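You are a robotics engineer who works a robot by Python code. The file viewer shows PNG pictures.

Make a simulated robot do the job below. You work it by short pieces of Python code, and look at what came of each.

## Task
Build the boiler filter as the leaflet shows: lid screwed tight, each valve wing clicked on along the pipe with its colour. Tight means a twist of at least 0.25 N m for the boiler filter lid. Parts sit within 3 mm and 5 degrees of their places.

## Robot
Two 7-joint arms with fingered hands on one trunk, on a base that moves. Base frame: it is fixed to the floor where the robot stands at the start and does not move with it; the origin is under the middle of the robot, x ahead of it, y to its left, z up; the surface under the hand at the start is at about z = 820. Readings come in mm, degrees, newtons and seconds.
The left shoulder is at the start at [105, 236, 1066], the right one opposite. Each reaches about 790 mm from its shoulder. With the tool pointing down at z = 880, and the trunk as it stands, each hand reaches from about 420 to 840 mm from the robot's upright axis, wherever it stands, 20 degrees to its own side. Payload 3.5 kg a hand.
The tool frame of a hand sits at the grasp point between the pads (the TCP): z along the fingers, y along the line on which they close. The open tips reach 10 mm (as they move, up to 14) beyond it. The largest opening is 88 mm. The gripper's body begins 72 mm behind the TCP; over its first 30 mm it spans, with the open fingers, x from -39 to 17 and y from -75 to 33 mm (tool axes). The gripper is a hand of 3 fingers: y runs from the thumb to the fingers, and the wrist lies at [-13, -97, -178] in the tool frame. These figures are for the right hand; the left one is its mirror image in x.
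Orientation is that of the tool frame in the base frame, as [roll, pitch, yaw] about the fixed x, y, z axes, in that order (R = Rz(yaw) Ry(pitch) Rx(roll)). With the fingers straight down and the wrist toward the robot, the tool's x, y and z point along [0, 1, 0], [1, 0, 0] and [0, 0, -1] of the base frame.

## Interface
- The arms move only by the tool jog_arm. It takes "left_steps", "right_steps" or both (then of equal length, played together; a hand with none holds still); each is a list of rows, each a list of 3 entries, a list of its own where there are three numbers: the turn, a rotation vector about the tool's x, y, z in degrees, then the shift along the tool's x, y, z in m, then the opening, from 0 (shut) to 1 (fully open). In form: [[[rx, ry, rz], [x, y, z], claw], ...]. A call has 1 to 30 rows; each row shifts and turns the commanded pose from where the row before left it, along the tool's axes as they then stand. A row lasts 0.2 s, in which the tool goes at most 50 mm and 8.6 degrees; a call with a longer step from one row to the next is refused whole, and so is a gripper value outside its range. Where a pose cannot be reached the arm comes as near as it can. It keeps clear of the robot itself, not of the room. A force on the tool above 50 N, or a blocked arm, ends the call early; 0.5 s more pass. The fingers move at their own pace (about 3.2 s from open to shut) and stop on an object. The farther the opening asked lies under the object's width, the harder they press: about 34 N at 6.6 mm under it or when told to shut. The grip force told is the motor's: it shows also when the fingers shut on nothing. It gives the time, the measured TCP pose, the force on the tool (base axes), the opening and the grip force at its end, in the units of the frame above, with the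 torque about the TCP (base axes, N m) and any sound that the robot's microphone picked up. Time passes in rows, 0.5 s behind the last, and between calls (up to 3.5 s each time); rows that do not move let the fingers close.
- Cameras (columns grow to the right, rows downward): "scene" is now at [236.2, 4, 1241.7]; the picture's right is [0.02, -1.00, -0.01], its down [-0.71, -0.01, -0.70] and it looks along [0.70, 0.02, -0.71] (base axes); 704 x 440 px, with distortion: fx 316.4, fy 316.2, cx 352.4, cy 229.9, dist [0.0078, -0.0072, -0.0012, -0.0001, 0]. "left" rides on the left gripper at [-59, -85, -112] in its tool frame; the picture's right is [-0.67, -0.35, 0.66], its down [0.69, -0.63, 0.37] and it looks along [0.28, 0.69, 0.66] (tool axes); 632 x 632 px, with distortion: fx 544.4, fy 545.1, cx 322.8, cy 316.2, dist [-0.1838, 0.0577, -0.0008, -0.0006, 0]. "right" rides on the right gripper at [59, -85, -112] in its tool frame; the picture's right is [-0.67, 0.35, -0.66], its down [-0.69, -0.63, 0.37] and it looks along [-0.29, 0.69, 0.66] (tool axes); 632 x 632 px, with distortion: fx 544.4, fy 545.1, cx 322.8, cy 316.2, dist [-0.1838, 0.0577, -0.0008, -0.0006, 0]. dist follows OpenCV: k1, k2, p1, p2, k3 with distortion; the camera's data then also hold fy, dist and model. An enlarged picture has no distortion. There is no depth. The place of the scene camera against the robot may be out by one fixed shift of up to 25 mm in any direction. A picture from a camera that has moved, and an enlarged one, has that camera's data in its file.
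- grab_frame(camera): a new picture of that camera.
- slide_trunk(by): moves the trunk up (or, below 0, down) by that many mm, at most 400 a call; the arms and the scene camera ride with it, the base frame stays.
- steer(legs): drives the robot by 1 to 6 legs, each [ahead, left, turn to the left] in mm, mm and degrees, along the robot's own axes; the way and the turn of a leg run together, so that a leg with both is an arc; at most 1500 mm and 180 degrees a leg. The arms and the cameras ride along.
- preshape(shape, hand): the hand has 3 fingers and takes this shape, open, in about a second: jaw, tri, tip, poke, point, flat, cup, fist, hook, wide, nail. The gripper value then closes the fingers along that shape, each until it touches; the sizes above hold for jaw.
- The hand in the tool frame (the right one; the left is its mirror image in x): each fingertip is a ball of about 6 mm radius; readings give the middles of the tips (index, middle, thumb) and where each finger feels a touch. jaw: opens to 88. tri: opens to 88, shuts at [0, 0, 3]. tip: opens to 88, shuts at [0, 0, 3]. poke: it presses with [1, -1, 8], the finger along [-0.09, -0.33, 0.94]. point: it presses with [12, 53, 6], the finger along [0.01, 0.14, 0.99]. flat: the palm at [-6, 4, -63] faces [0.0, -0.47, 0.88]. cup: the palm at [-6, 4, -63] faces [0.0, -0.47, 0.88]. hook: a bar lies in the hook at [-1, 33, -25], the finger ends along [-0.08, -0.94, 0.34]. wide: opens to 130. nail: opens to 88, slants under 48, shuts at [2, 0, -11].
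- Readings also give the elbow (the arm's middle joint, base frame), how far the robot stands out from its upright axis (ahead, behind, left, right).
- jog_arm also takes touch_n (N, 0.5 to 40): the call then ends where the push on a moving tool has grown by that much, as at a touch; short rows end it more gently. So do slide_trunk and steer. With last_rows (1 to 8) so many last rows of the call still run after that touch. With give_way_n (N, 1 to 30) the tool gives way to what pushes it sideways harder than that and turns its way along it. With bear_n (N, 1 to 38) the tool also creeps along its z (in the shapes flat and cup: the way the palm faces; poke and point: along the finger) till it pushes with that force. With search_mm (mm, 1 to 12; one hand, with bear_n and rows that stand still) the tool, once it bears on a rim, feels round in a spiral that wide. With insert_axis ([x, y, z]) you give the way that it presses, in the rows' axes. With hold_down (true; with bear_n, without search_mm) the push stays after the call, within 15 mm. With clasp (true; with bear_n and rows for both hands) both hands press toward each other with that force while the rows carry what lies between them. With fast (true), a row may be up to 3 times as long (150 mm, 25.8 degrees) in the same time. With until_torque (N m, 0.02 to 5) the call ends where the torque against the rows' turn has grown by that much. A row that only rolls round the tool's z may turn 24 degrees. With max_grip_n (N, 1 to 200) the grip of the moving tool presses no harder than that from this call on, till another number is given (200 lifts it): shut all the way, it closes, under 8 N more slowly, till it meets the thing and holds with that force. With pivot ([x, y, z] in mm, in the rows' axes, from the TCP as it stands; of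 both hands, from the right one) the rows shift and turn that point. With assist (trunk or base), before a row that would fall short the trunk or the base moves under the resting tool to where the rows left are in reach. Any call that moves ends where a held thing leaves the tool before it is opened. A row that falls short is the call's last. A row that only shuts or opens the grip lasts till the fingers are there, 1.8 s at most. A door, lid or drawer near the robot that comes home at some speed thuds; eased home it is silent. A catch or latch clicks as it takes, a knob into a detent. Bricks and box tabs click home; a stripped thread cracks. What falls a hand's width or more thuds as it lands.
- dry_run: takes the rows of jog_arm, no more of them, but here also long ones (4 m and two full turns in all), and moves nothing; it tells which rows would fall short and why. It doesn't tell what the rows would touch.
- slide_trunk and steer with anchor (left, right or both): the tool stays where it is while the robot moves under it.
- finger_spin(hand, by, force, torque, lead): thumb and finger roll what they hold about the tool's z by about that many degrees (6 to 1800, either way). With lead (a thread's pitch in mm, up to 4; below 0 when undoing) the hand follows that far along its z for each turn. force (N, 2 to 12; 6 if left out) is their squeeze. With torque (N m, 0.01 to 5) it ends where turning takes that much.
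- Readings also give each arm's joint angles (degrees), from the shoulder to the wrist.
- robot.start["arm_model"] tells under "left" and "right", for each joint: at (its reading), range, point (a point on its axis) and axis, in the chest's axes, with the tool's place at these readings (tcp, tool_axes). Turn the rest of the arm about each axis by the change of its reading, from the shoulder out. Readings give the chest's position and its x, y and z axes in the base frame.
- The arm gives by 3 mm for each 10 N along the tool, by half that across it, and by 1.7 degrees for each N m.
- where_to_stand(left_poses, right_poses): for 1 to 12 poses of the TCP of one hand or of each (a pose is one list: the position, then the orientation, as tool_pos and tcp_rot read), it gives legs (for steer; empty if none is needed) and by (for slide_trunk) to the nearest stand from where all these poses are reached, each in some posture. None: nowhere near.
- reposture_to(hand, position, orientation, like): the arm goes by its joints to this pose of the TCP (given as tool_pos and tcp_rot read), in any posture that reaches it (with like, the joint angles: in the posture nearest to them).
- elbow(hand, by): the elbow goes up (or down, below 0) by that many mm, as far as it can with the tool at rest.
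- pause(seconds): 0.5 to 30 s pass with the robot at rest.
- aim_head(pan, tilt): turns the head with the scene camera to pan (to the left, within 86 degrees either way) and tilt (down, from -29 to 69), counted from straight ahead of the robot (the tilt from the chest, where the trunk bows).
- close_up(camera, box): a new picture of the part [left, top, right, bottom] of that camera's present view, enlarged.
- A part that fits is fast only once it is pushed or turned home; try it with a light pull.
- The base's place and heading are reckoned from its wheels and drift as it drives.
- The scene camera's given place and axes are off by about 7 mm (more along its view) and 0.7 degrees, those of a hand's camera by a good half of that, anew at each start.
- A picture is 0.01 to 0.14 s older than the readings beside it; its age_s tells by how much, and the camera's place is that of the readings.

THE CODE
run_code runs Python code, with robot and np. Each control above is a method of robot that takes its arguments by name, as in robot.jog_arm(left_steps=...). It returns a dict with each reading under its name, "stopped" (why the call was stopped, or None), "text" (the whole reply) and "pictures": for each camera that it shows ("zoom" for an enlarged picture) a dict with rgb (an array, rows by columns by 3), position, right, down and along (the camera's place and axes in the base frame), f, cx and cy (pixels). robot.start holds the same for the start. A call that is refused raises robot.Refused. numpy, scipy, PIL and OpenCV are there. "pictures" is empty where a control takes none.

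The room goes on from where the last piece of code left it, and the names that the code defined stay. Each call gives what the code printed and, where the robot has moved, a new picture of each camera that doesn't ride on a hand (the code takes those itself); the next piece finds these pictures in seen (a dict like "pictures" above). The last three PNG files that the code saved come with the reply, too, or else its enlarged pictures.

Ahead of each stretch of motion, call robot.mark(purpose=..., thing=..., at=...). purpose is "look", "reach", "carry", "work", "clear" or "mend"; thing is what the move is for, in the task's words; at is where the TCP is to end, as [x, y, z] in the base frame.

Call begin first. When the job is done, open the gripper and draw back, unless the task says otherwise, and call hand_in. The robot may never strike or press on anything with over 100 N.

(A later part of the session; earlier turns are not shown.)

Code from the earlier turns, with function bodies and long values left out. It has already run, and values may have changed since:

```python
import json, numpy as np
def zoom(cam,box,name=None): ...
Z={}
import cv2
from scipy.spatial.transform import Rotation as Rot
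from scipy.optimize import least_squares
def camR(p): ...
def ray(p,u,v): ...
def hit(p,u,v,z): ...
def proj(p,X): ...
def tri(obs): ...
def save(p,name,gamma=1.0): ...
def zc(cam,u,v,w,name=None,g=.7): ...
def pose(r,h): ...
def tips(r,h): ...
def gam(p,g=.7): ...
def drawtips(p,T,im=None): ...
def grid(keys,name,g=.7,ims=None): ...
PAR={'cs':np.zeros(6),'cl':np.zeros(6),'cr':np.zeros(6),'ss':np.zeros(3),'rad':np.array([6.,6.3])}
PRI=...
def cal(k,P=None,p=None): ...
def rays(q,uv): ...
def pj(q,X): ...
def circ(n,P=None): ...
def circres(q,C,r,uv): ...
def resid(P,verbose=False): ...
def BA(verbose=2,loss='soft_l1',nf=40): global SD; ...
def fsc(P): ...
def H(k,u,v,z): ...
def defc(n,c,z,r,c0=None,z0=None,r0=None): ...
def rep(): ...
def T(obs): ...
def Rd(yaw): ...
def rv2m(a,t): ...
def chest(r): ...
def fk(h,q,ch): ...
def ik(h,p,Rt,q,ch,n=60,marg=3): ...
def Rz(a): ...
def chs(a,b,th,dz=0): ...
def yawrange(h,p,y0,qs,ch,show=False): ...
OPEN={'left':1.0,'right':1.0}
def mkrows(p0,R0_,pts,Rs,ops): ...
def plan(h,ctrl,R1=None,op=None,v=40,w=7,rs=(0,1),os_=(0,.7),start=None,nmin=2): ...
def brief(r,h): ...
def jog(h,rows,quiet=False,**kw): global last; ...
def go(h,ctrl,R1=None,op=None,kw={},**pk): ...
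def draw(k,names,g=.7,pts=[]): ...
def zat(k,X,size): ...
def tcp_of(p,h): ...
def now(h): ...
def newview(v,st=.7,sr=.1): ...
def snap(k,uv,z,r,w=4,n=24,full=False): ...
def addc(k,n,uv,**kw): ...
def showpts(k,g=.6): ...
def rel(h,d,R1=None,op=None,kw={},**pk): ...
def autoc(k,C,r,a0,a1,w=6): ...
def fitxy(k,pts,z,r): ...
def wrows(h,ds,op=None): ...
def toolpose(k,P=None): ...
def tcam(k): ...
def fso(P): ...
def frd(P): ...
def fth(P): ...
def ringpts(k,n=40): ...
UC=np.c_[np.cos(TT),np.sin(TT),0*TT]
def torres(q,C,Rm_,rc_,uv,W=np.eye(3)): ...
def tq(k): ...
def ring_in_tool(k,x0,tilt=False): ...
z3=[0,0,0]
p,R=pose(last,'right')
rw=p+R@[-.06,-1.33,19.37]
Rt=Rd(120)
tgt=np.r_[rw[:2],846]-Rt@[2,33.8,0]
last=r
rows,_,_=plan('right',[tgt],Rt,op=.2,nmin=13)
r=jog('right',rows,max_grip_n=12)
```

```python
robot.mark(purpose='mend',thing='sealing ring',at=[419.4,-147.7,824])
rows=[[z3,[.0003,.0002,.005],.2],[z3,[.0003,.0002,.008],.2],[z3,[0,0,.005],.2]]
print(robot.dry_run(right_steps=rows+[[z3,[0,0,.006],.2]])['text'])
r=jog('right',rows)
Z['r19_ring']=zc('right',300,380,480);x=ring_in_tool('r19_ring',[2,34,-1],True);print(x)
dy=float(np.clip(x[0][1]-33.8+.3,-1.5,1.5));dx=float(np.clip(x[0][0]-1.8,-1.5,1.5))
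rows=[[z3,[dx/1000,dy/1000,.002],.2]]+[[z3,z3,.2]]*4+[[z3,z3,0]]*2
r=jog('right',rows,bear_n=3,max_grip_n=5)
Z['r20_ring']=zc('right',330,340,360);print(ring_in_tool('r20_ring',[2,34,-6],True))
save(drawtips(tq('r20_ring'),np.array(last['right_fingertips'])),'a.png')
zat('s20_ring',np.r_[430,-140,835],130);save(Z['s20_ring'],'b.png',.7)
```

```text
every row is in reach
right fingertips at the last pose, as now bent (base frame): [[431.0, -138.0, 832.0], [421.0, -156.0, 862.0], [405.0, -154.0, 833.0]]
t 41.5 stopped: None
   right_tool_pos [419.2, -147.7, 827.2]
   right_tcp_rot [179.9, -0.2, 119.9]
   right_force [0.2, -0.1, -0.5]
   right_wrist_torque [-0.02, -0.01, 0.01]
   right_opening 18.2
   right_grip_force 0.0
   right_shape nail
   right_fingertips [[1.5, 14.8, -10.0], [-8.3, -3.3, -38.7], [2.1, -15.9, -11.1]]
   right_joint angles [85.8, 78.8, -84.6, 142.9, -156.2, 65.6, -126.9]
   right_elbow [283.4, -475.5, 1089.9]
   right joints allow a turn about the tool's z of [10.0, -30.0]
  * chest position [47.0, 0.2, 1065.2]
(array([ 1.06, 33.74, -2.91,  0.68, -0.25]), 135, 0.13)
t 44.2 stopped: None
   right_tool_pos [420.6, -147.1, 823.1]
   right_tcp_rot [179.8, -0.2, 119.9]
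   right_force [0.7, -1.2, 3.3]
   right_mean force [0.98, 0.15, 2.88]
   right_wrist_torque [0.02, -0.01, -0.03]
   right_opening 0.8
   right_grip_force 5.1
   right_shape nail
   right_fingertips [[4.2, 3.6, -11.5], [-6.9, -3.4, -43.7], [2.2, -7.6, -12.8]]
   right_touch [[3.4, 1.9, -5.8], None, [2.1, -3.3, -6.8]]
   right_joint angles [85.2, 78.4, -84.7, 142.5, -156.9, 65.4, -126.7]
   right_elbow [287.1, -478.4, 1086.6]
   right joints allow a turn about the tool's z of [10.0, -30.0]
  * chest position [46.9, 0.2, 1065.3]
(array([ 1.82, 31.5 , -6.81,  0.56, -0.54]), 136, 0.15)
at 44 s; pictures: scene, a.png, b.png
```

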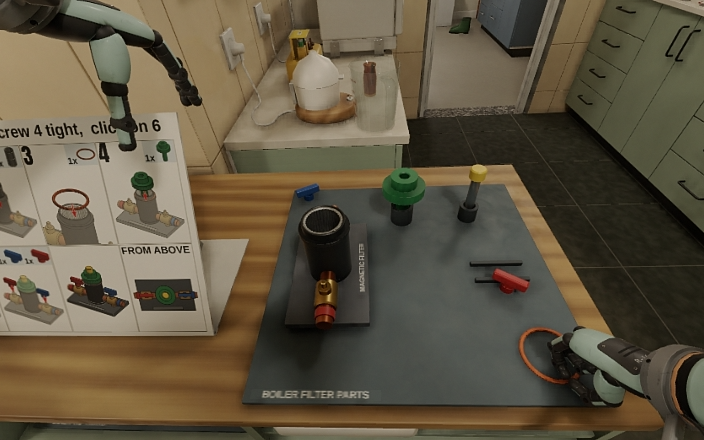

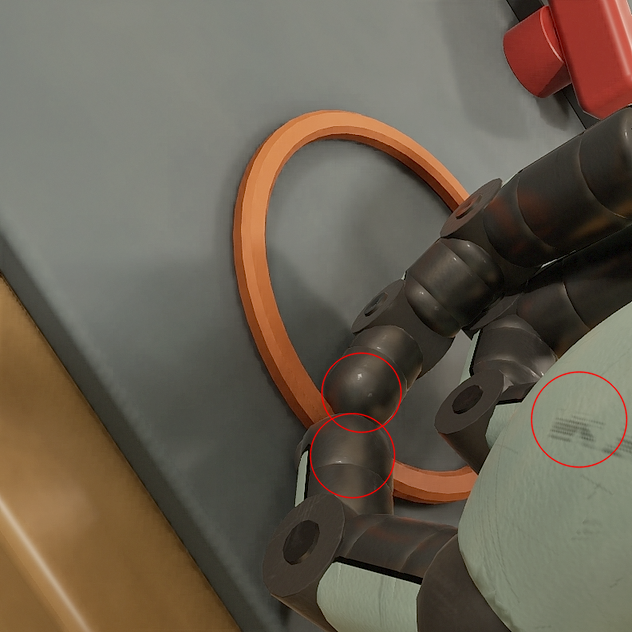

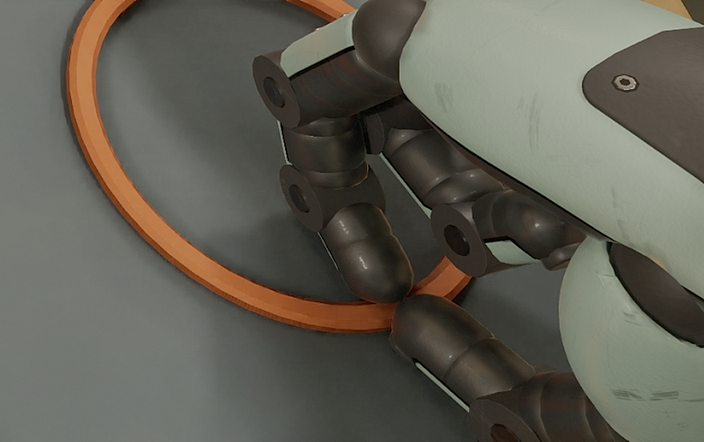

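```python
robot.mark(purpose='carry',thing='sealing ring',at=[424,-145,850])
r=jog('right',wrows('right',[[0,0,4],[0,0,7],[1,.5,8],[3,1.5,8]]))
Z['r21_ring']=zc('right',300,380,480);print(ring_in_tool('r21_ring',[2,32,-6],True))
save(drawtips(tq('r21_ring'),np.array(last['right_fingertips'])),'a.png')
zat('s21_ring',np.r_[440,-135,855],130);save(Z['s21_ring'],'b.png',.7)
```

```text
t 46.2 stopped: None
   right_tool_pos [424.3, -146.0, 848.6]
   right_tcp_rot [179.9, -0.2, 119.9]
   right_force [0.3, 1.0, -0.4]
   right_wrist_torque [0.03, -0.02, 0.0]
   right_opening 0.0
   right_grip_force 4.8
   right_shape nail
   right_fingertips [[3.7, 3.9, -10.1], [-7.1, -2.2, -48.4], [2.2, -7.6, -12.8]]
   right_touch [[1.2, -0.3, -6.3], None, [0.9, -3.8, -7.1]]
   right_joint angles [89.0, 79.6, -82.8, 142.7, -150.6, 66.2, -129.1]
   right_elbow [283.7, -476.3, 1104.5]
   right joints allow a turn about the tool's z of [20.0, -30.0]
  * chest position [47.0, 0.2, 1065.2]
(array([ 2.98, 31.06,  0.26, 11.3 , -5.04]), 132, 0.13)
at 46 s; pictures: scene, a.png, b.png
```

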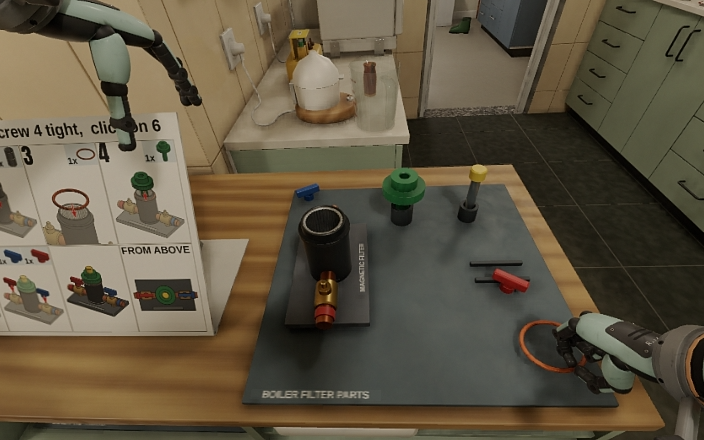

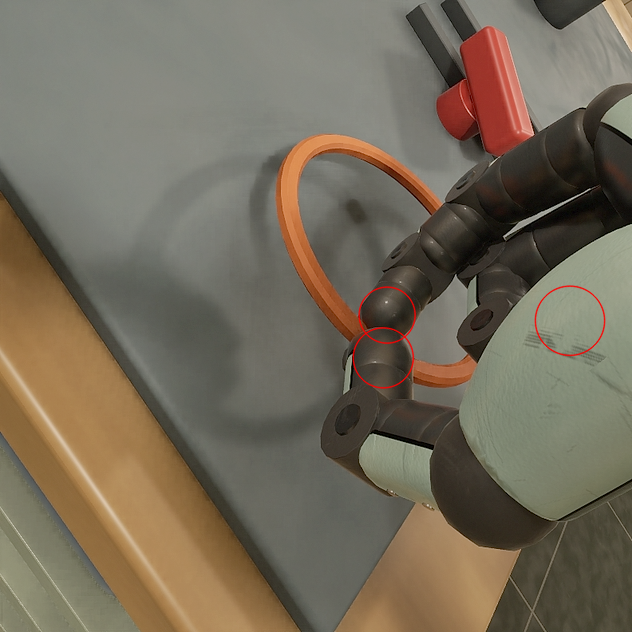

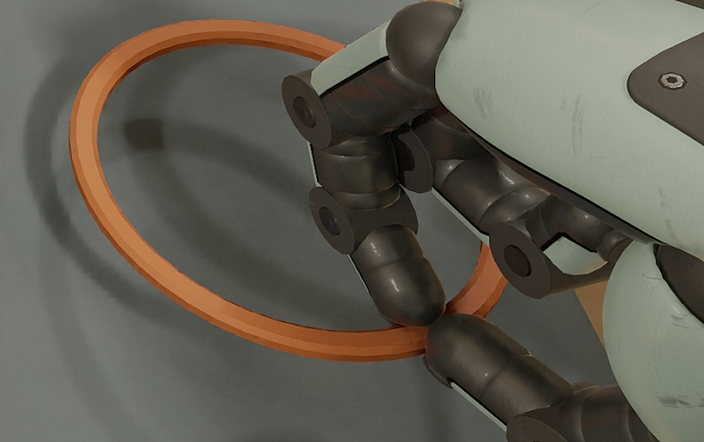

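```python
xr=ring_in_tool('r21_ring',[2,32,-6],True)[0]
def Wm(x): return Rot.from_rotvec(np.radians([x[3],x[4],0])).as_matrix()
Rx=lambda a:rv2m([1,0,0],np.radians(a));Ry=lambda a:rv2m([0,1,0],np.radians(a))
bdc=PAR['bd_c'].copy()
Rt=Rd(120)@Rx(3.5)@Wm(xr).T
tgt=np.r_[bdc,966]-Rt@xr[:3]
robot.mark(purpose='carry',thing='sealing ring',at=tgt.tolist())
p=pose(last,'right')[0]
r=go('right',[p+[25,30,120],[480,110,1000],tgt],Rt,v=26)
Z['r22_ring']=zc('right',290,330,400);print(ring_in_tool('r22_ring',xr[:3],True))
zat('s22_ring',np.r_[bdc,952],130)
grid(None,'a.png',ims=[draw('r22_ring',['bd_in','bd_fl'],.6),draw('s22_ring',['bd_in','bd_fl'],.6)])
```

```text
t 50.3 stopped: None
   right_tool_pos [489.4, 165.9, 959.2]
   right_tcp_rot [172.4, -4.9, 120.2]
   right_force [-0.1, -1.0, -1.0]
   right_wrist_torque [0.01, 0.02, -0.01]
   right_opening 0.0
   right_grip_force 5.1
   right_shape nail
   right_fingertips [[3.7, 3.9, -10.1], [-7.1, -2.2, -48.4], [1.9, -8.2, -10.8]]
   right_touch [[0.7, -0.3, -6.0], None, [0.0, -4.2, -6.3]]
   right_joint angles [116.1, 25.3, -78.6, 98.0, -142.4, 78.2, -122.2]
   right_elbow [399.3, -204.9, 1146.5]
   right joints allow a turn about the tool's z of [60.0, -40.0]
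  * chest position [46.9, 1.4, 1064.9]
   rows 18 err [-1.22  1.17 -2.6 ]
(array([  2.  ,  26.62,  -5.87,   4.73, -18.06]), 62, 0.27)
at 50 s; pictures: scene, a.png
```

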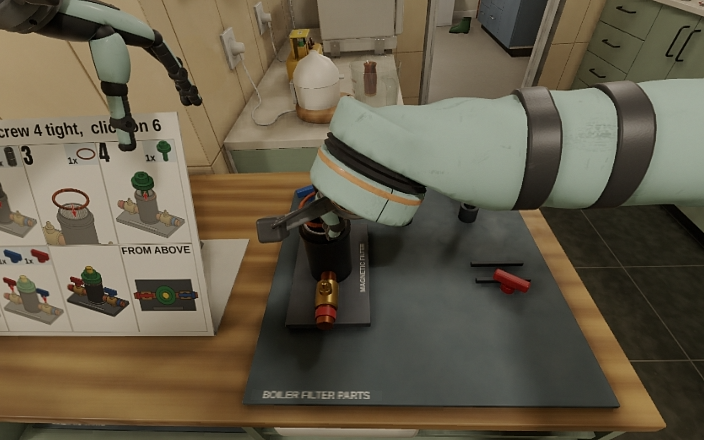

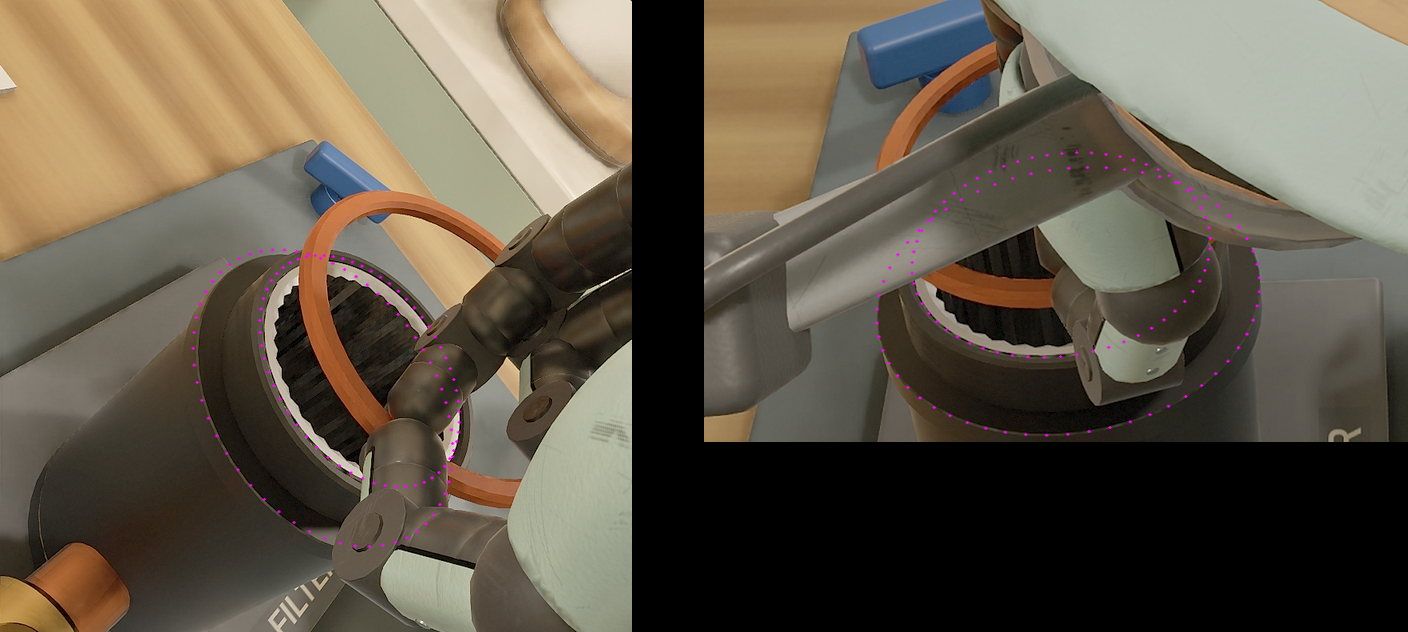

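```python
def ringpts2(k,q,C,W,n=120,tol=3.5):
    uv=ringpts(k,600);e=torres(q,C,*PAR['ring_m'],uv,W);uv=uv[np.abs(e)<tol];return uv[np.linspace(0,len(uv)-1,min(n,len(uv))).astype(int)]
def locview(v,cobs=[],pobs=[],st=.8,sr=.12):
    newview(v,st,sr);P=dict(PAR)
    def f(x):
        P['v_'+v]=x;o=[x/PRI['v_'+v][1]]
        for k,n,uv in cobs: o.append(circres(cal(k,P),*circ(n),uv)/max(1,np.sqrt(len(uv)/8)))
        for k,n,u,w in pobs: o.append((pj(cal(k,P),PAR['p_'+n])[0]-[u,w])/1.5)
        return np.concatenate(o)
    s=least_squares(f,np.zeros(6),loss='soft_l1');PAR['v_'+v]=s.x;print('view',v,s.x,'rms',s.fun[6:].std().round(2),[(n,len(uv),circres(cal(k),*circ(n),uv).mean().round(2)) for k,n,uv in cobs])
def sn(k,n,uv,**kw):
    C,r=circ(n);return (k,n,snap(k,uv,C[2],r,**kw))
def ac(k,n,a0,a1,w=5): return (k,n,autoc(k,*circ(n),a0,a1,w))
k='r22_ring'
co=[sn(k,'bd_fl',[(285,255),(240,262),(208,300),(197,350),(215,425),(260,495),(325,543)]),sn(k,'bd_nk',[(255,280),(232,308),(223,350),(240,420),(285,480),(330,510)])]
locview('r22',co,[(k,'plFL',224,257),(k,'matFL',311,140),(k,'leafb',16,88)])
locview('s22',[ac('s22_ring','bd_fl',125,195,4),ac('s22_ring','bd_fl',225,310,4)],[('s22_ring','plFR',675,279)],.4,.08)
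def fitring(ks,C0,W0):
    x=np.r_[C0,0,0];Wf=lambda x:W0@Wm(x)
    for tol,fs in((4,1.),(1.5,.3),(.7,.2)):
        U={k:ringpts2(k,cal(k),x[:3],Wf(x),tol=tol) for k in ks}
        s=least_squares(lambda x:np.concatenate([torres(cal(k),x[:3],*PAR['ring_m'],U[k],Wf(x)) for k in ks]),x,loss='cauchy',f_scale=fs);x=s.x
    print('ring',x[:3],'normal',Wf(x)[:,2],len(s.fun),s.fun.std().round(2));return x[:3],Wf(x)
p,R=toolpose(k)
for ks in([k],[k,'s22_ring']):
    C,W=fitring(ks,p+R@xr[:3],R@Wm(xr));print(' in tool',R.T@(C-p),'tilt vs level',np.degrees(Rot.from_matrix(Rd(120).T@W).as_rotvec()),'offset',C[:2]-bdc)
def drawring(k,C,W,im):
    for u in pj(cal(k),C+33.8*UC[::8]@W.T): cv2.circle(im,(int(u[0]*16),int(u[1]*16)),18,(0,255,0),-1,cv2.LINE_AA,4)
    return im
grid(None,'a.png',ims=[drawring(kk,C,W,draw(kk,['bd_in','bd_fl','bd_nk'],.6)) for kk in(k,'s22_ring')])
```

```text
view r22 [-0.32  1.41 -0.41  0.06 -0.   -0.03] rms 1.82 [('bd_fl', 22, np.float64(0.53)), ('bd_nk', 10, np.float64(-2.25))]
view s22 [-0.17  0.13  0.01 -0.03 -0.01  0.03] rms 0.55 [('bd_fl', 21, np.float64(-0.33)), ('bd_fl', 20, np.float64(0.22))]
ring [512.54 181.48 967.64] normal [-0.04  0.03 -1.  ] 120 0.31
 in tool [ 2.71 28.44 -3.74] tilt vs level [1.36 2.59 0.22] offset [-3.39 -1.  ]
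ring [517.9  178.68 966.58] normal [ 0.07 -0.07 -0.99] 240 0.18
 in tool [-2.47 31.58 -2.7 ] tilt vs level [-1.68 -5.57 -0.05] offset [ 1.97 -3.8 ]
at 50 s; pictures: a.png
```

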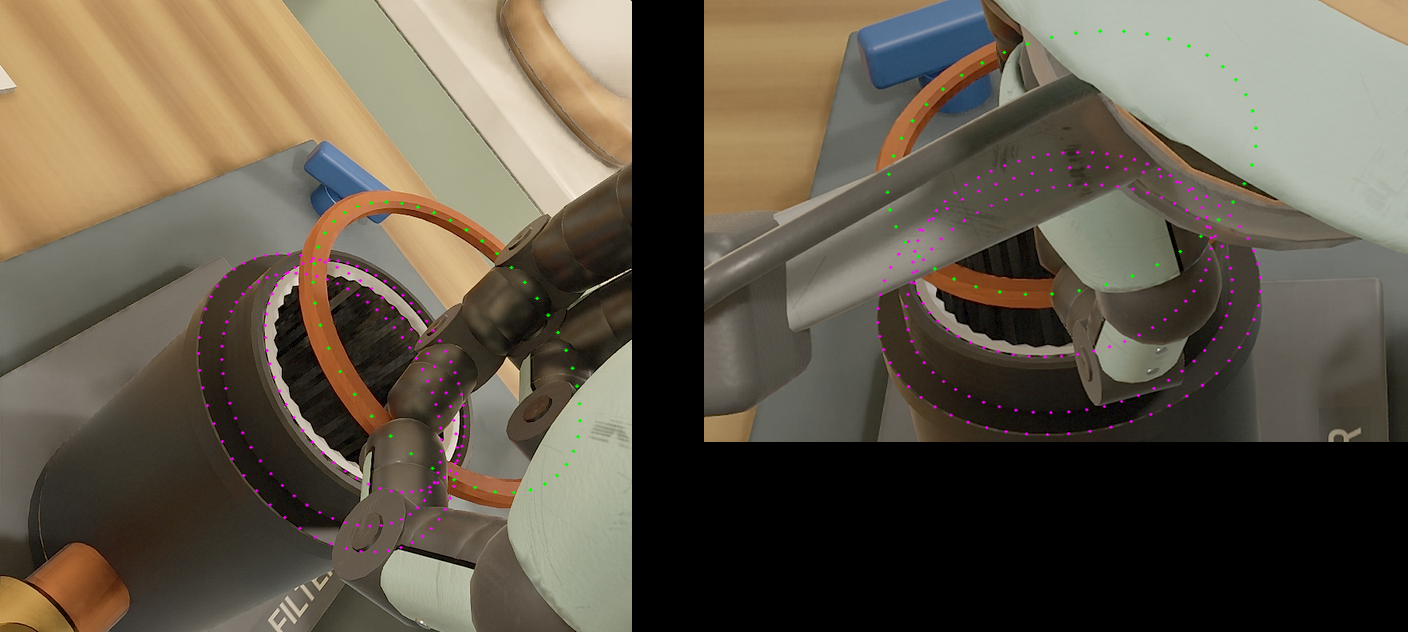

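```python
def move_obj(h,k,C,W,C1,W1,**kw):
    """move the hand so that the held thing goes from (C,W) to (C1,W1)"""
    p,R=toolpose(k);D=W1@W.T
    return go(h,[C1+D@(p-C)],D@R,start=(p,R),**kw)
def nearestW(W,n):
    a=np.cross(W[:,2],n);return Rot.from_rotvec(a/max(np.linalg.norm(a),1e-9)*np.arcsin(np.linalg.norm(a))).as_matrix()@W
W1=nearestW(W,(Rd(120)@Rx(3.5))[:,2]);C1=np.r_[bdc,953]+Rd(120)@[0,.5,0]
p,R=toolpose(k);ct,Wt=R.T@(C-p),R.T@W
robot.mark(purpose='carry',thing='sealing ring',at=(C1+W1@W.T@(p-C)).tolist())
r=move_obj('right',k,C,W,C1,W1,v=5,w=2.5)
def seering(i):
    k='r%d_ring'%i;ks='s%d_ring'%i
    Z[k]=zc('right',310,340,400);zat(ks,np.r_[bdc,945],130)
    for w in(7,3):
        locview('r%d'%i,[ac(k,'bd_fl',95,195,w)])
    locview('s%d'%i,[ac(ks,'bd_fl',135,190,4),ac(ks,'bd_fl',235,300,4)],[],.4,.08)
    p,R=toolpose(k)
    C,W=fitring([k,ks],p+R@ct,R@Wt);print(' in tool',R.T@(C-p),'tilt vs level',np.degrees(Rot.from_matrix(Rd(120).T@W).as_rotvec()),'offset',C[:2]-bdc)
    grid(None,'a.png',ims=[drawring(kk,C,W,draw(kk,['bd_in','bd_fl','bd_nk'],.6)) for kk in(k,ks)])
    return k,C,W
k,C,W=seering(23)
```

```text
t 52.3 stopped: None
   right_tool_pos [486.5, 170.0, 950.4]
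   right_tcp_rot [177.4, -10.3, 119.4]
   right_force [0.4, 0.8, 0.1]
   right_wrist_torque [-0.01, 0.01, 0.0]
   right_opening 0.0
   right_grip_force 5.1
   right_shape nail
   right_fingertips [[3.7, 3.9, -10.1], [-7.1, -2.2, -48.4], [3.2, -7.7, -10.8]]
   right_touch [[0.8, 0.0, -6.2], None, [0.8, -3.9, -6.7]]
   right_joint angles [112.9, 24.9, -76.1, 95.1, -136.7, 75.9, -124.1]
   right_elbow [403.6, -209.3, 1129.1]
   right joints allow a turn about the tool's z of [60.0, -40.0]
  * chest position [47.0, 1.4, 1064.9]
   rows 6 err [-0.84 -0.24  0.86]
view r23 [ 0.16  0.37  0.22  0.02 -0.02  0.02] rms 0.24 [('bd_fl', 22, np.float64(0.0))]
view r23 [ 0.16  0.36  0.22  0.02 -0.02  0.02] rms 0.23 [('bd_fl', 22, np.float64(0.0))]
view s23 [-0.23 -0.01  0.11 -0.03  0.01  0.02] rms 0.52 [('bd_fl', 23, np.float64(-0.37)), ('bd_fl', 20, np.float64(-0.01))]
ring [515.06 182.63 955.13] normal [-0.05 -0.05 -1.  ] 240 0.17
 in tool [-2.09 30.57 -3.55] tilt vs level [ 3.83 -1.23 -0.2 ] offset [-0.87  0.15]
at 52 s; pictures: scene, a.png
```

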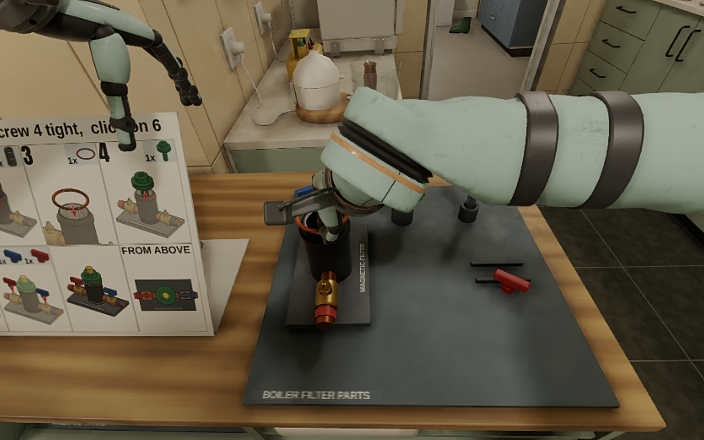

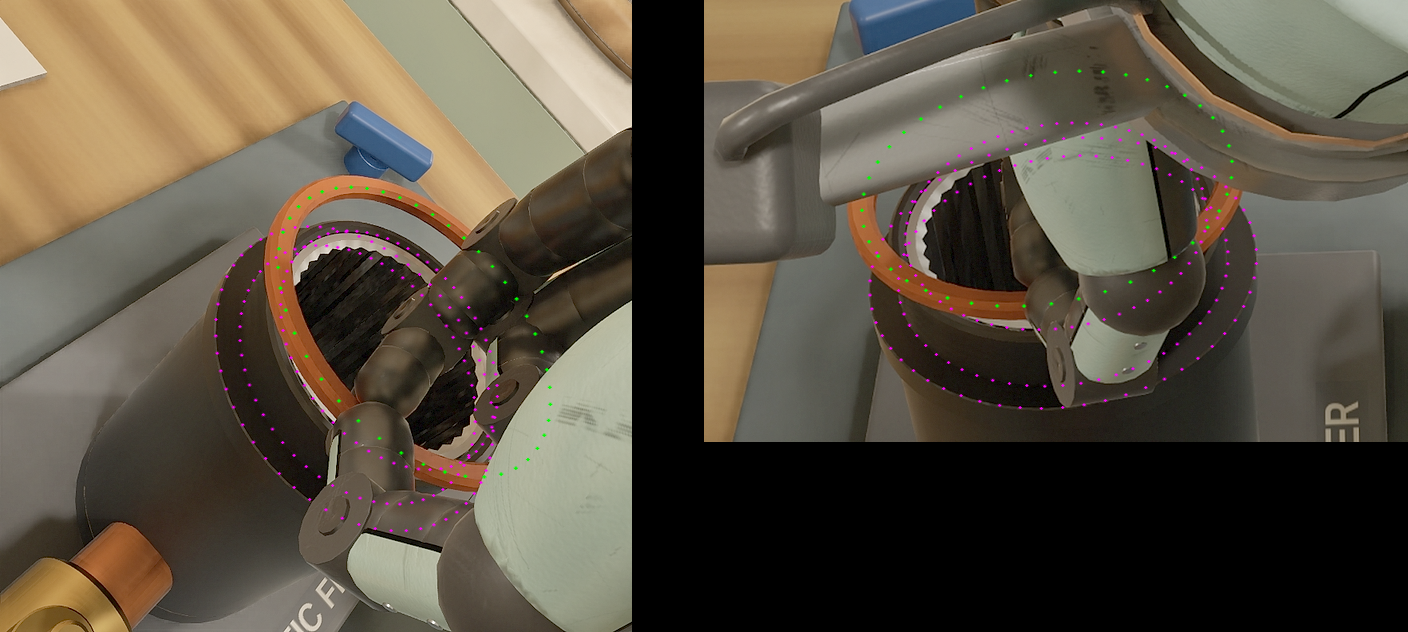

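```python
p,R=toolpose(k);ct,Wt=R.T@(C-p),R.T@W
def wrows(h,ds,op=None):
    R=pose(last,h)[1]
    ops=[OPEN[h] if op is None else op]*len(ds) if not isinstance(op,list) else op
    return [[[0,0,0],(R.T@np.array(d,float)/1000).tolist(),float(o)] for d,o in zip(ds,ops)]
robot.mark(purpose='carry',thing='sealing ring',at=[487.7,170,941])
r=jog('right',wrows('right',[[.8,0,-2],[.4,0,-2.5],[0,0,-2],[0,0,-1.5],[0,0,-1.3]]),touch_n=2.5)
k,C,W=seering(24)
```

```text
t 53.6 stopped: None
   right_tool_pos [487.9, 169.9, 941.3]
   right_tcp_rot [177.4, -10.3, 119.4]
   right_force [-0.3, 0.7, 0.4]
   right_wrist_torque [0.02, 0.0, 0.05]
   right_opening 0.0
   right_grip_force 4.9
   right_shape nail
   right_fingertips [[3.7, 3.9, -10.1], [-7.1, -2.2, -48.4], [3.2, -7.7, -10.8]]
   right_touch [[0.6, 0.4, -6.1], None, [1.0, -3.8, -6.7]]
   right_joint angles [112.1, 24.7, -76.7, 95.1, -137.4, 75.2, -123.7]
   right_elbow [405.7, -208.9, 1125.6]
   right joints allow a turn about the tool's z of [60.0, -40.0]
  * chest position [46.9, 1.4, 1064.9]
view r24 [ 0.26  0.43  0.36  0.02 -0.03  0.02] rms 0.27 [('bd_fl', 22, np.float64(0.0))]
view r24 [ 0.29  0.42  0.31  0.02 -0.02  0.02] rms 0.24 [('bd_fl', 22, np.float64(0.01))]
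view s24 [-0.26  0.03  0.08 -0.02  0.01  0.03] rms 0.51 [('bd_fl', 23, np.float64(-0.32)), ('bd_fl', 17, np.float64(-0.06))]
ring [517.2  182.13 946.31] normal [-0.05 -0.05 -1.  ] 240 0.15
 in tool [-2.08 30.58 -3.52] tilt vs level [ 3.97 -0.86 -0.24] offset [ 1.27 -0.35]
at 54 s; pictures: scene, a.png
```

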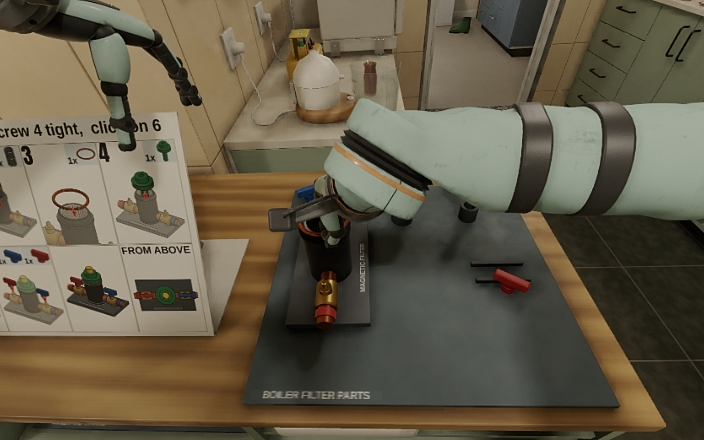

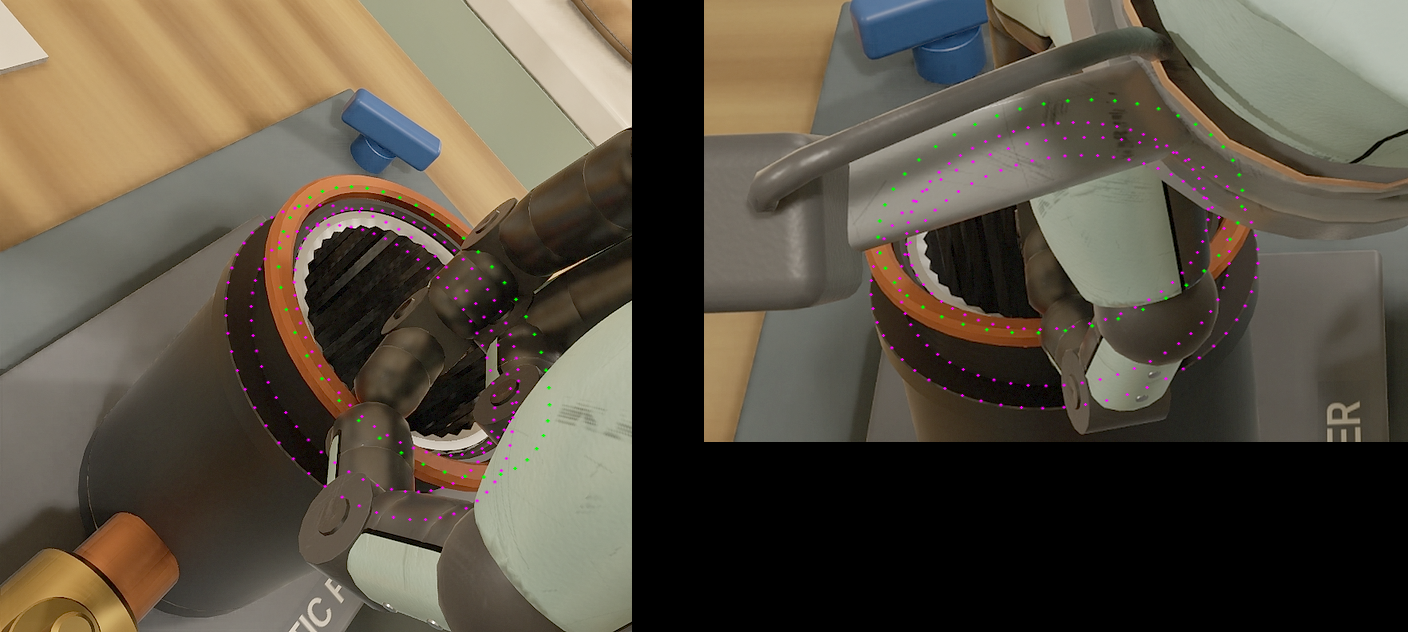

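```python
robot.mark(purpose='carry',thing='sealing ring',at=[486.6,170,940.2])
r=jog('right',wrows('right',[[-.7,.1,-.6],[-.6,0,-.5],[0,0,0],[0,0,0]],[0,0,0,.2]))
ct,Wt=None,None
def seering2(i,z):
    k='r%d_ring'%i;ks='s%d_ring'%i
    Z[k]=zc('right',310,340,400);zat(ks,np.r_[bdc,940],130)
    grid([k,ks],'a.png',.6);return k,ks
k,ks=seering2(25,936)
```

```text
t 55.3 stopped: None
   right_tool_pos [487.9, 169.1, 940.7]
   right_tcp_rot [177.4, -10.3, 119.4]
   right_force [0.3, 0.2, -0.5]
   right_mean force [-0.23, 0.04, 0.23]
   right_wrist_torque [-0.02, 0.0, 0.0]
   right_opening 17.0
   right_grip_force 0.0
   right_shape nail
   right_fingertips [[1.3, 15.3, -9.2], [-7.6, -2.8, -39.6], [2.0, -15.1, -11.1]]
   right_joint angles [112.0, 24.8, -76.7, 95.3, -137.5, 75.2, -123.5]
   right_elbow [405.5, -209.8, 1124.9]
   right joints allow a turn about the tool's z of [60.0, -40.0]
  * chest position [46.9, 1.4, 1064.9]
at 55 s; pictures: scene, a.png
```

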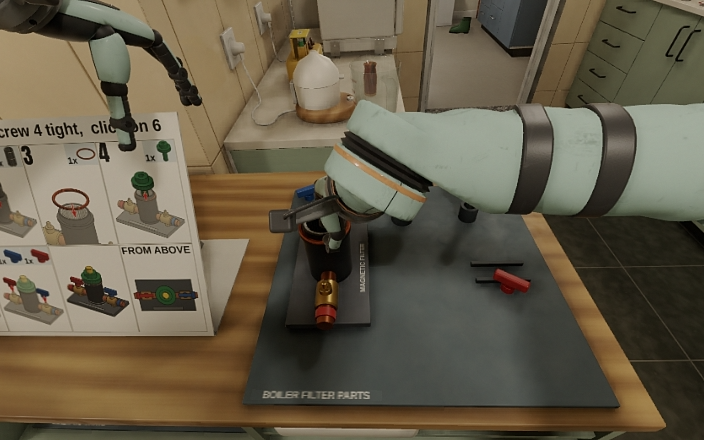

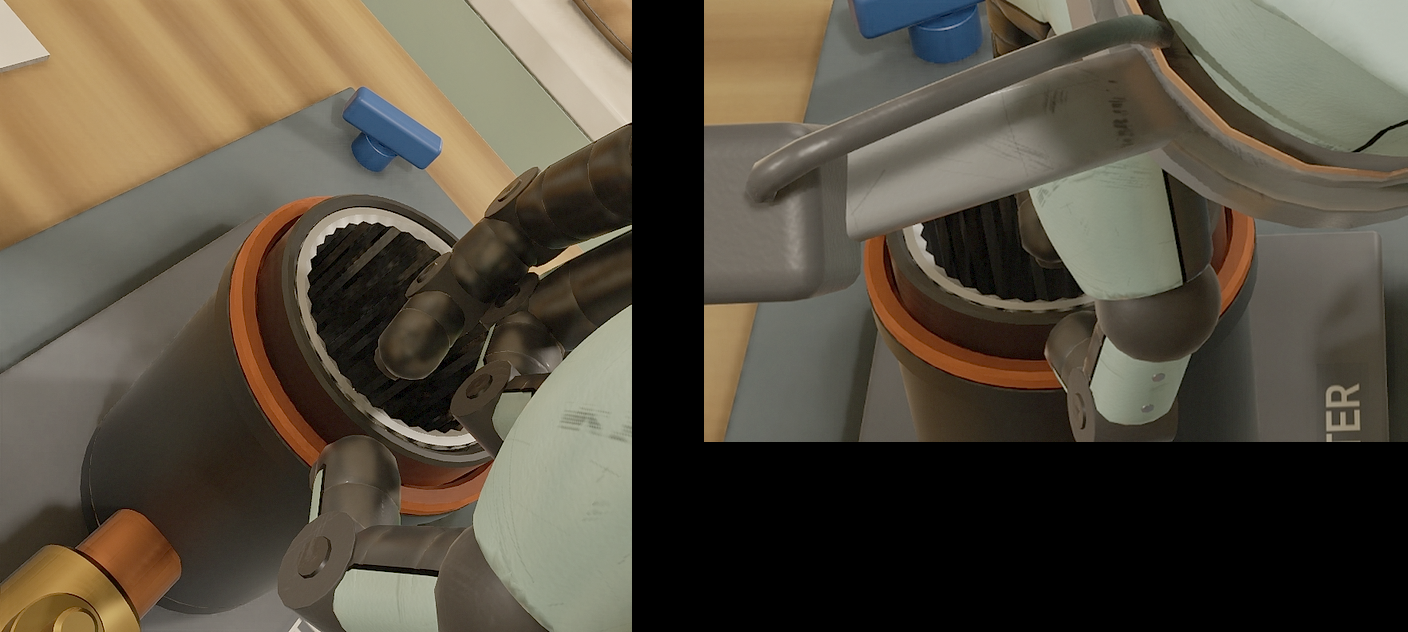

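```python
p=pose(last,'right')[0]
tgt=np.array([590,-150,1000.])
robot.mark(purpose='clear',thing='sealing ring',at=tgt.tolist())
r=go('right',[p+[0,0,50],[510,60,1000],tgt],Rd(90),op=.5,os_=(.2,.9))
zat('s26_bd',np.r_[bdc,940],110);newview('s26',.4,.08)
C,W=fitring(['s26_bd'],np.r_[bdc,935.8],Rd(120))
save(drawring('s26_bd',C,W,draw('s26_bd',['bd_in'],.6)),'a.png')
ch=chest(last);ql=np.array(last['left_joint angles'])
for n,p in dict(lid=[663,90,921],lid2=[663,90,1000],above=[516,182,1052],screw=[516,182,965],blue=[688,284,852],bluep=[583,199,905],redp=[448,166,905],rod=[690,-27,1000]).items():
    print(n,yawrange('left',p,90,ql,ch,True))
```

```text
t 58.3 stopped: None
   right_tool_pos [588.3, -148.1, 1000.0]
   right_tcp_rot [-179.8, 0.1, 90.1]
   right_force [0.4, 1.1, -0.2]
   right_wrist_torque [0.01, -0.01, -0.02]
   right_opening 43.1
   right_grip_force 0.1
   right_shape nail
   right_fingertips [[-0.1, 27.5, -10.4], [-7.6, -2.8, -39.6], [0.3, -27.8, -11.4]]
   right_joint angles [114.1, 66.6, -81.8, 105.7, -130.4, 86.9, -136.7]
   right_elbow [336.2, -405.2, 1179.2]
   right joints allow a turn about the tool's z of [140.0, -30.0]
  * chest position [47.9, 0.6, 1065.6]
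   rows 12 err [-1.7  1.9  0. ]
ring [515.35 182.42 935.4 ] normal [-0.01 -0.   -1.  ] 120 0.12
lid [(-10, array([  98.,   23.,  -31.,   21.,  126., -118.,  -42.])), (170, array([ 111.,   16.,  -83.,   35.,  120., -137.,  169.]))]
lid2 [(0, array([ 100.,   27.,  -26.,   33.,  125., -121.,  -22.])), (170, array([ 117.,   14.,  -75.,   26.,  122., -149.,  169.]))]
above [(-10, array([  83.,   54.,  -23.,   86.,  160., -134.,    6.])), (170, array([ 156.,   46., -131.,   96.,  153., -111.,  169.]))]
screw [(-20, array([  75.,   55.,  -30.,   88.,  155., -125.,  -14.])), (180, array([ 153.,   34., -144.,   97.,  154.,  -92.,  169.]))]
blue [(20, array([  81.,   42.,  -27.,   32.,  118., -102.,  -40.])), (190, array([  94.,   22.,  -41.,   19.,   71., -132.,  156.]))]
bluep [(-30, array([  81.,   46.,  -38.,   60.,  155., -134.,  -36.])), (180, array([ 136.,   35., -137.,   81.,  145.,  -96.,  169.]))]
redp [(-40, array([  69.,   58.,  -38.,  101.,  157., -120.,  -29.])), (150, array([ 158.,   33., -144.,  125.,  121.,  -65.,  167.]))]
rod [(30, array([105.,  17., -34.,  33., 100., -92.,  -0.])), (120, array([ 114.,    6.,  -54.,   29.,   78., -113.,  107.]))]
at 58 s; pictures: scene, a.png
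```

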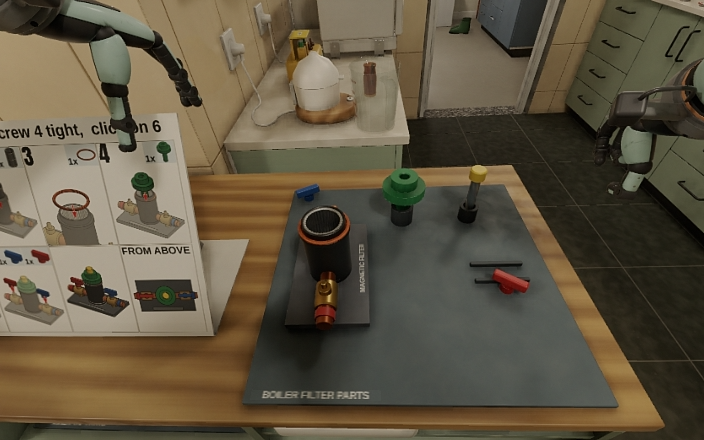

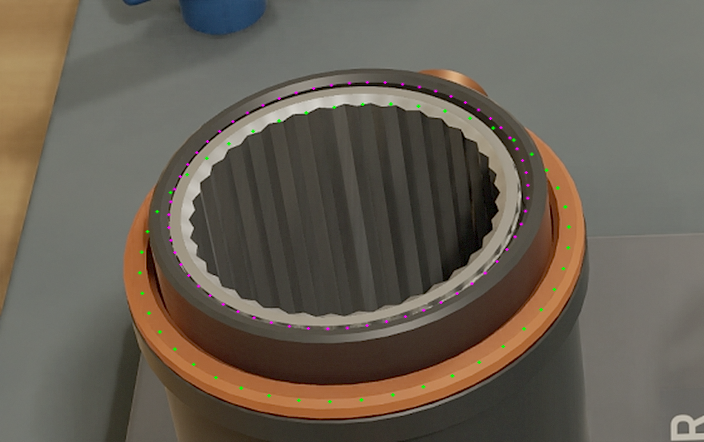

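```python
lc=PAR['lid_c'].copy();Rt=Rd(105)
tgt=np.r_[lc,952]-Rt@[1,1,0]
robot.mark(purpose='reach',thing='boiler filter lid',at=tgt.tolist())
r=go('left',[[520,200,1100],tgt+[-10,0,70],tgt],Rt,op=.75,v=36)
Z['l27_lid']=zc('left',340,420,420);zat('s27_lid',np.r_[lc,905],200)
newview('l27');newview('s27',.4,.08)
grid(None,'a.png',ims=[draw(k,['lid_top','lid_fl','lid_fb','lh_top']) for k in('l27_lid','s27_lid')])
```

```text
t 62.1 stopped: None
   left_tool_pos [658.8, 88.1, 952.3]
   left_tcp_rot [-179.9, 0.0, 104.7]
   left_force [0.4, 0.0, -0.1]
   left_wrist_torque [0.0, 0.01, -0.03]
   left_opening 67.2
   left_grip_force 0.0
   left_shape jaw
   left_fingertips [[-5.2, 39.4, 3.6], [9.2, 38.9, 3.3], [-0.7, -40.6, 2.9]]
   left_joint angles [95.2, 38.8, -56.1, 81.8, 87.1, -114.5, 108.6]
   left_elbow [398.8, 304.2, 1066.9]
   left joints allow a turn about the tool's z of [110.0, -70.0]
  * chest position [48.0, -0.8, 1064.4]
   rows 13 err [-3.33 -0.43  0.3 ]
at 62 s; pictures: scene, a.png
```

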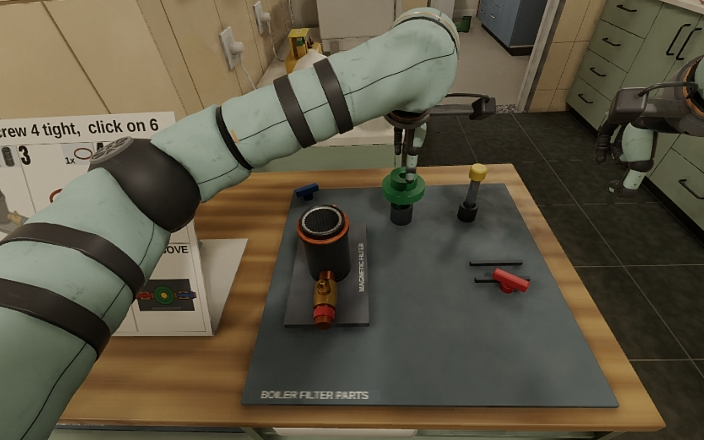

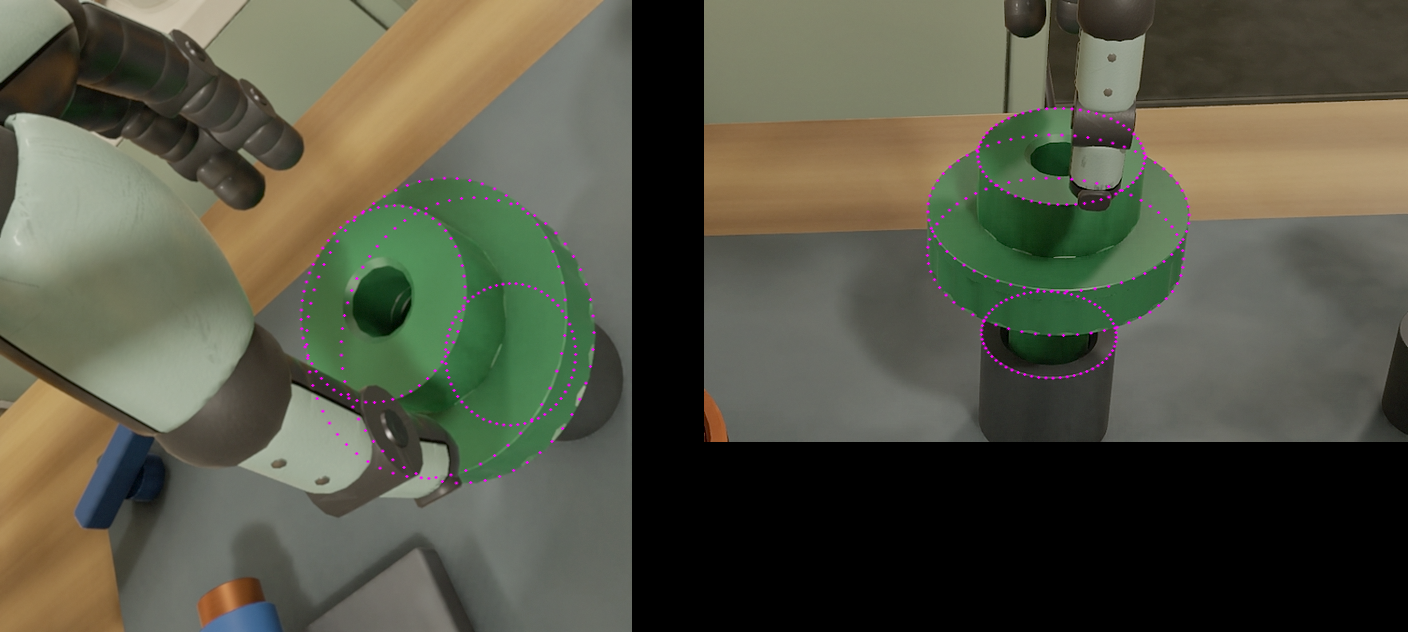

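```python
k='l27_lid'
locview('l27',[ac(k,'lid_top',215,500,5),ac(k,'lid_fl',215,330,4)],[(k,'plFR',420,548)])
p,R=toolpose(k);print(p,R.T@(circ('lid_top')[0]-p))
Z['l27_blue']=zc('left',205,535,120)
tgt=np.r_[lc,921.7]-Rt@[1,1,0]
robot.mark(purpose='reach',thing='boiler filter lid',at=tgt.tolist())
d=tgt-p;d[:2]*=.4;print(d)
r=rel('left',d,op=.68,v=12)
def circ_in_tool(k,C,r,a0,a1,w=8):
    """level circle of known radius, in the tool frame, from one hand picture"""
    PAR.setdefault('v_'+k.split('_')[0],np.zeros(6));newview(k.split('_')[0]);q=cal(k)
    pts=autoc(k,C,r,a0,a1,w);p,R=toolpose(k)
    s=least_squares(lambda x:np.r_[circres(q,x,r,pts),(x[2]-C[2])/1.],C,loss='soft_l1');return R.T@(s.x-p),s.x,len(pts),s.fun.std().round(2)
Z['l28_lid']=zc('left',340,420,420);print(circ_in_tool('l28_lid',*circ('lid_top'),225,400))
save(drawtips(tq('l28_lid'),np.array(last['left_fingertips']),draw('l28_lid',['lid_top','lid_fl'])),'a.png')
```

```text
view l27 [ 0.1   0.38 -0.26  0.02 -0.05 -0.04] rms 0.37 [('lid_top', 20, np.float64(0.26)), ('lid_fl', 23, np.float64(-0.13))]
[659.08  86.78 952.94] [ 1.92  4.42 25.46]
[  1.22   0.7  -31.24]
t 63.1 stopped: None
   left_tool_pos [663.5, 89.4, 922.6]
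   left_tcp_rot [-179.9, 0.0, 104.7]
   left_force [-0.3, 0.8, -0.2]
   left_wrist_torque [0.0, 0.02, 0.04]
   left_opening 58.2
   left_grip_force 0.1
   left_shape jaw
   left_fingertips [[-4.7, 35.3, 3.9], [9.0, 36.3, 3.6], [0.0, -36.6, 1.9]]
   left_joint angles [92.2, 38.1, -56.9, 81.5, 82.8, -110.9, 107.4]
   left_elbow [399.4, 309.3, 1052.4]
   left joints allow a turn about the tool's z of [110.0, -70.0]
  * chest position [48.1, -0.8, 1064.4]
   rows 4 err [3.48 0.6  1.54]
(array([ 1.5 , -1.  , -5.64]), array([662.24,  90.24, 928.99]), 21, np.float64(0.48))
at 63 s; pictures: scene, a.png
```

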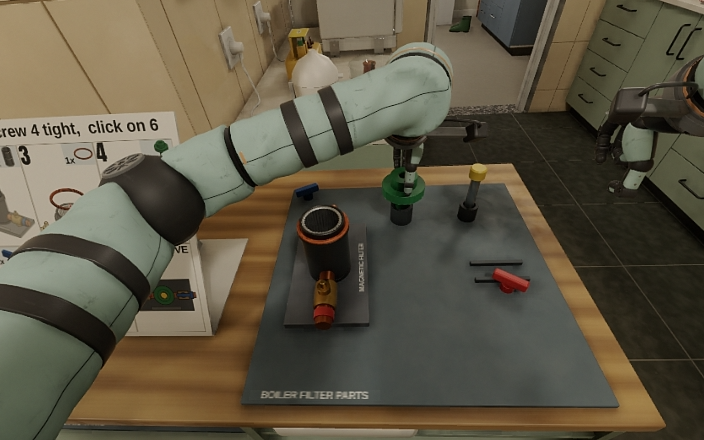

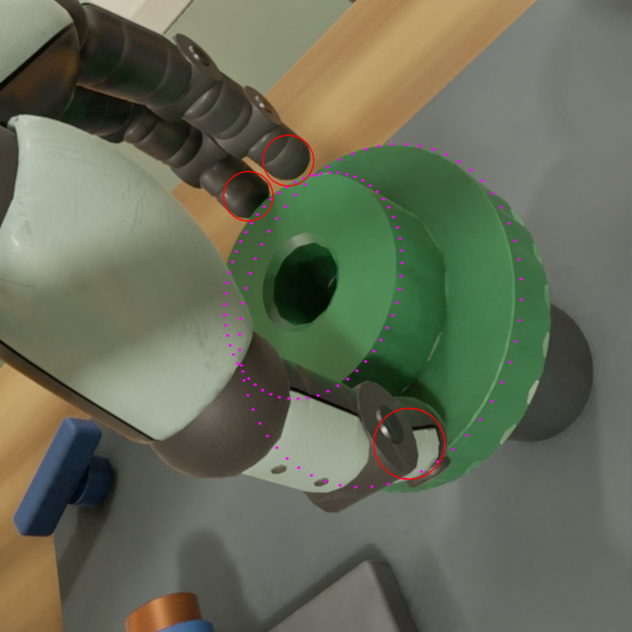

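```python
robot.mark(purpose='reach',thing='boiler filter lid',at=[662,89,921.7])
r=jog('left',[[z3,[0,-.0008,.0005],.63],[z3,[0,-.0007,.0004],.58],[z3,z3,0]],max_grip_n=25)
Z['l29_lid']=zc('left',340,420,420);print(circ_in_tool('l29_lid',*circ('lid_top'),225,400))
zat('s29_lid',np.r_[lc,890],200);newview('s29',.4,.08)
grid(None,'a.png',ims=[drawtips(tq('l29_lid'),np.array(last['left_fingertips']),draw('l29_lid',['lid_top','lid_fl'])),draw('s29_lid',['lid_top','lid_fl','lid_fb','lh_top'])])
```

```text
t 65.4 stopped: None
   left_tool_pos [661.6, 88.1, 922.2]
   left_tcp_rot [-179.9, 0.0, 104.7]
   left_force [0.2, 0.3, -0.3]
   left_wrist_torque [-0.01, -0.02, 0.01]
   left_opening 34.3
   left_grip_force 17.7
   left_shape jaw
   left_fingertips [[-6.5, 25.8, 3.2], [9.9, 26.5, 3.4], [0.6, -25.0, 3.1]]
   left_touch [[-5.5, 22.3, 3.2], [8.5, 23.4, 2.4], [-0.6, -21.4, 3.2]]
   left_joint angles [92.1, 38.2, -57.0, 82.1, 83.0, -111.2, 108.0]
   left_elbow [403.2, 305.0, 1048.6]
   left joints allow a turn about the tool's z of [110.0, -70.0]
  * chest position [48.1, -0.8, 1064.4]
(array([ 2.19,  0.64, -6.65]), array([661.13,  89.39, 930.37]), 24, np.float64(0.7))
at 65 s; pictures: scene, a.png
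```

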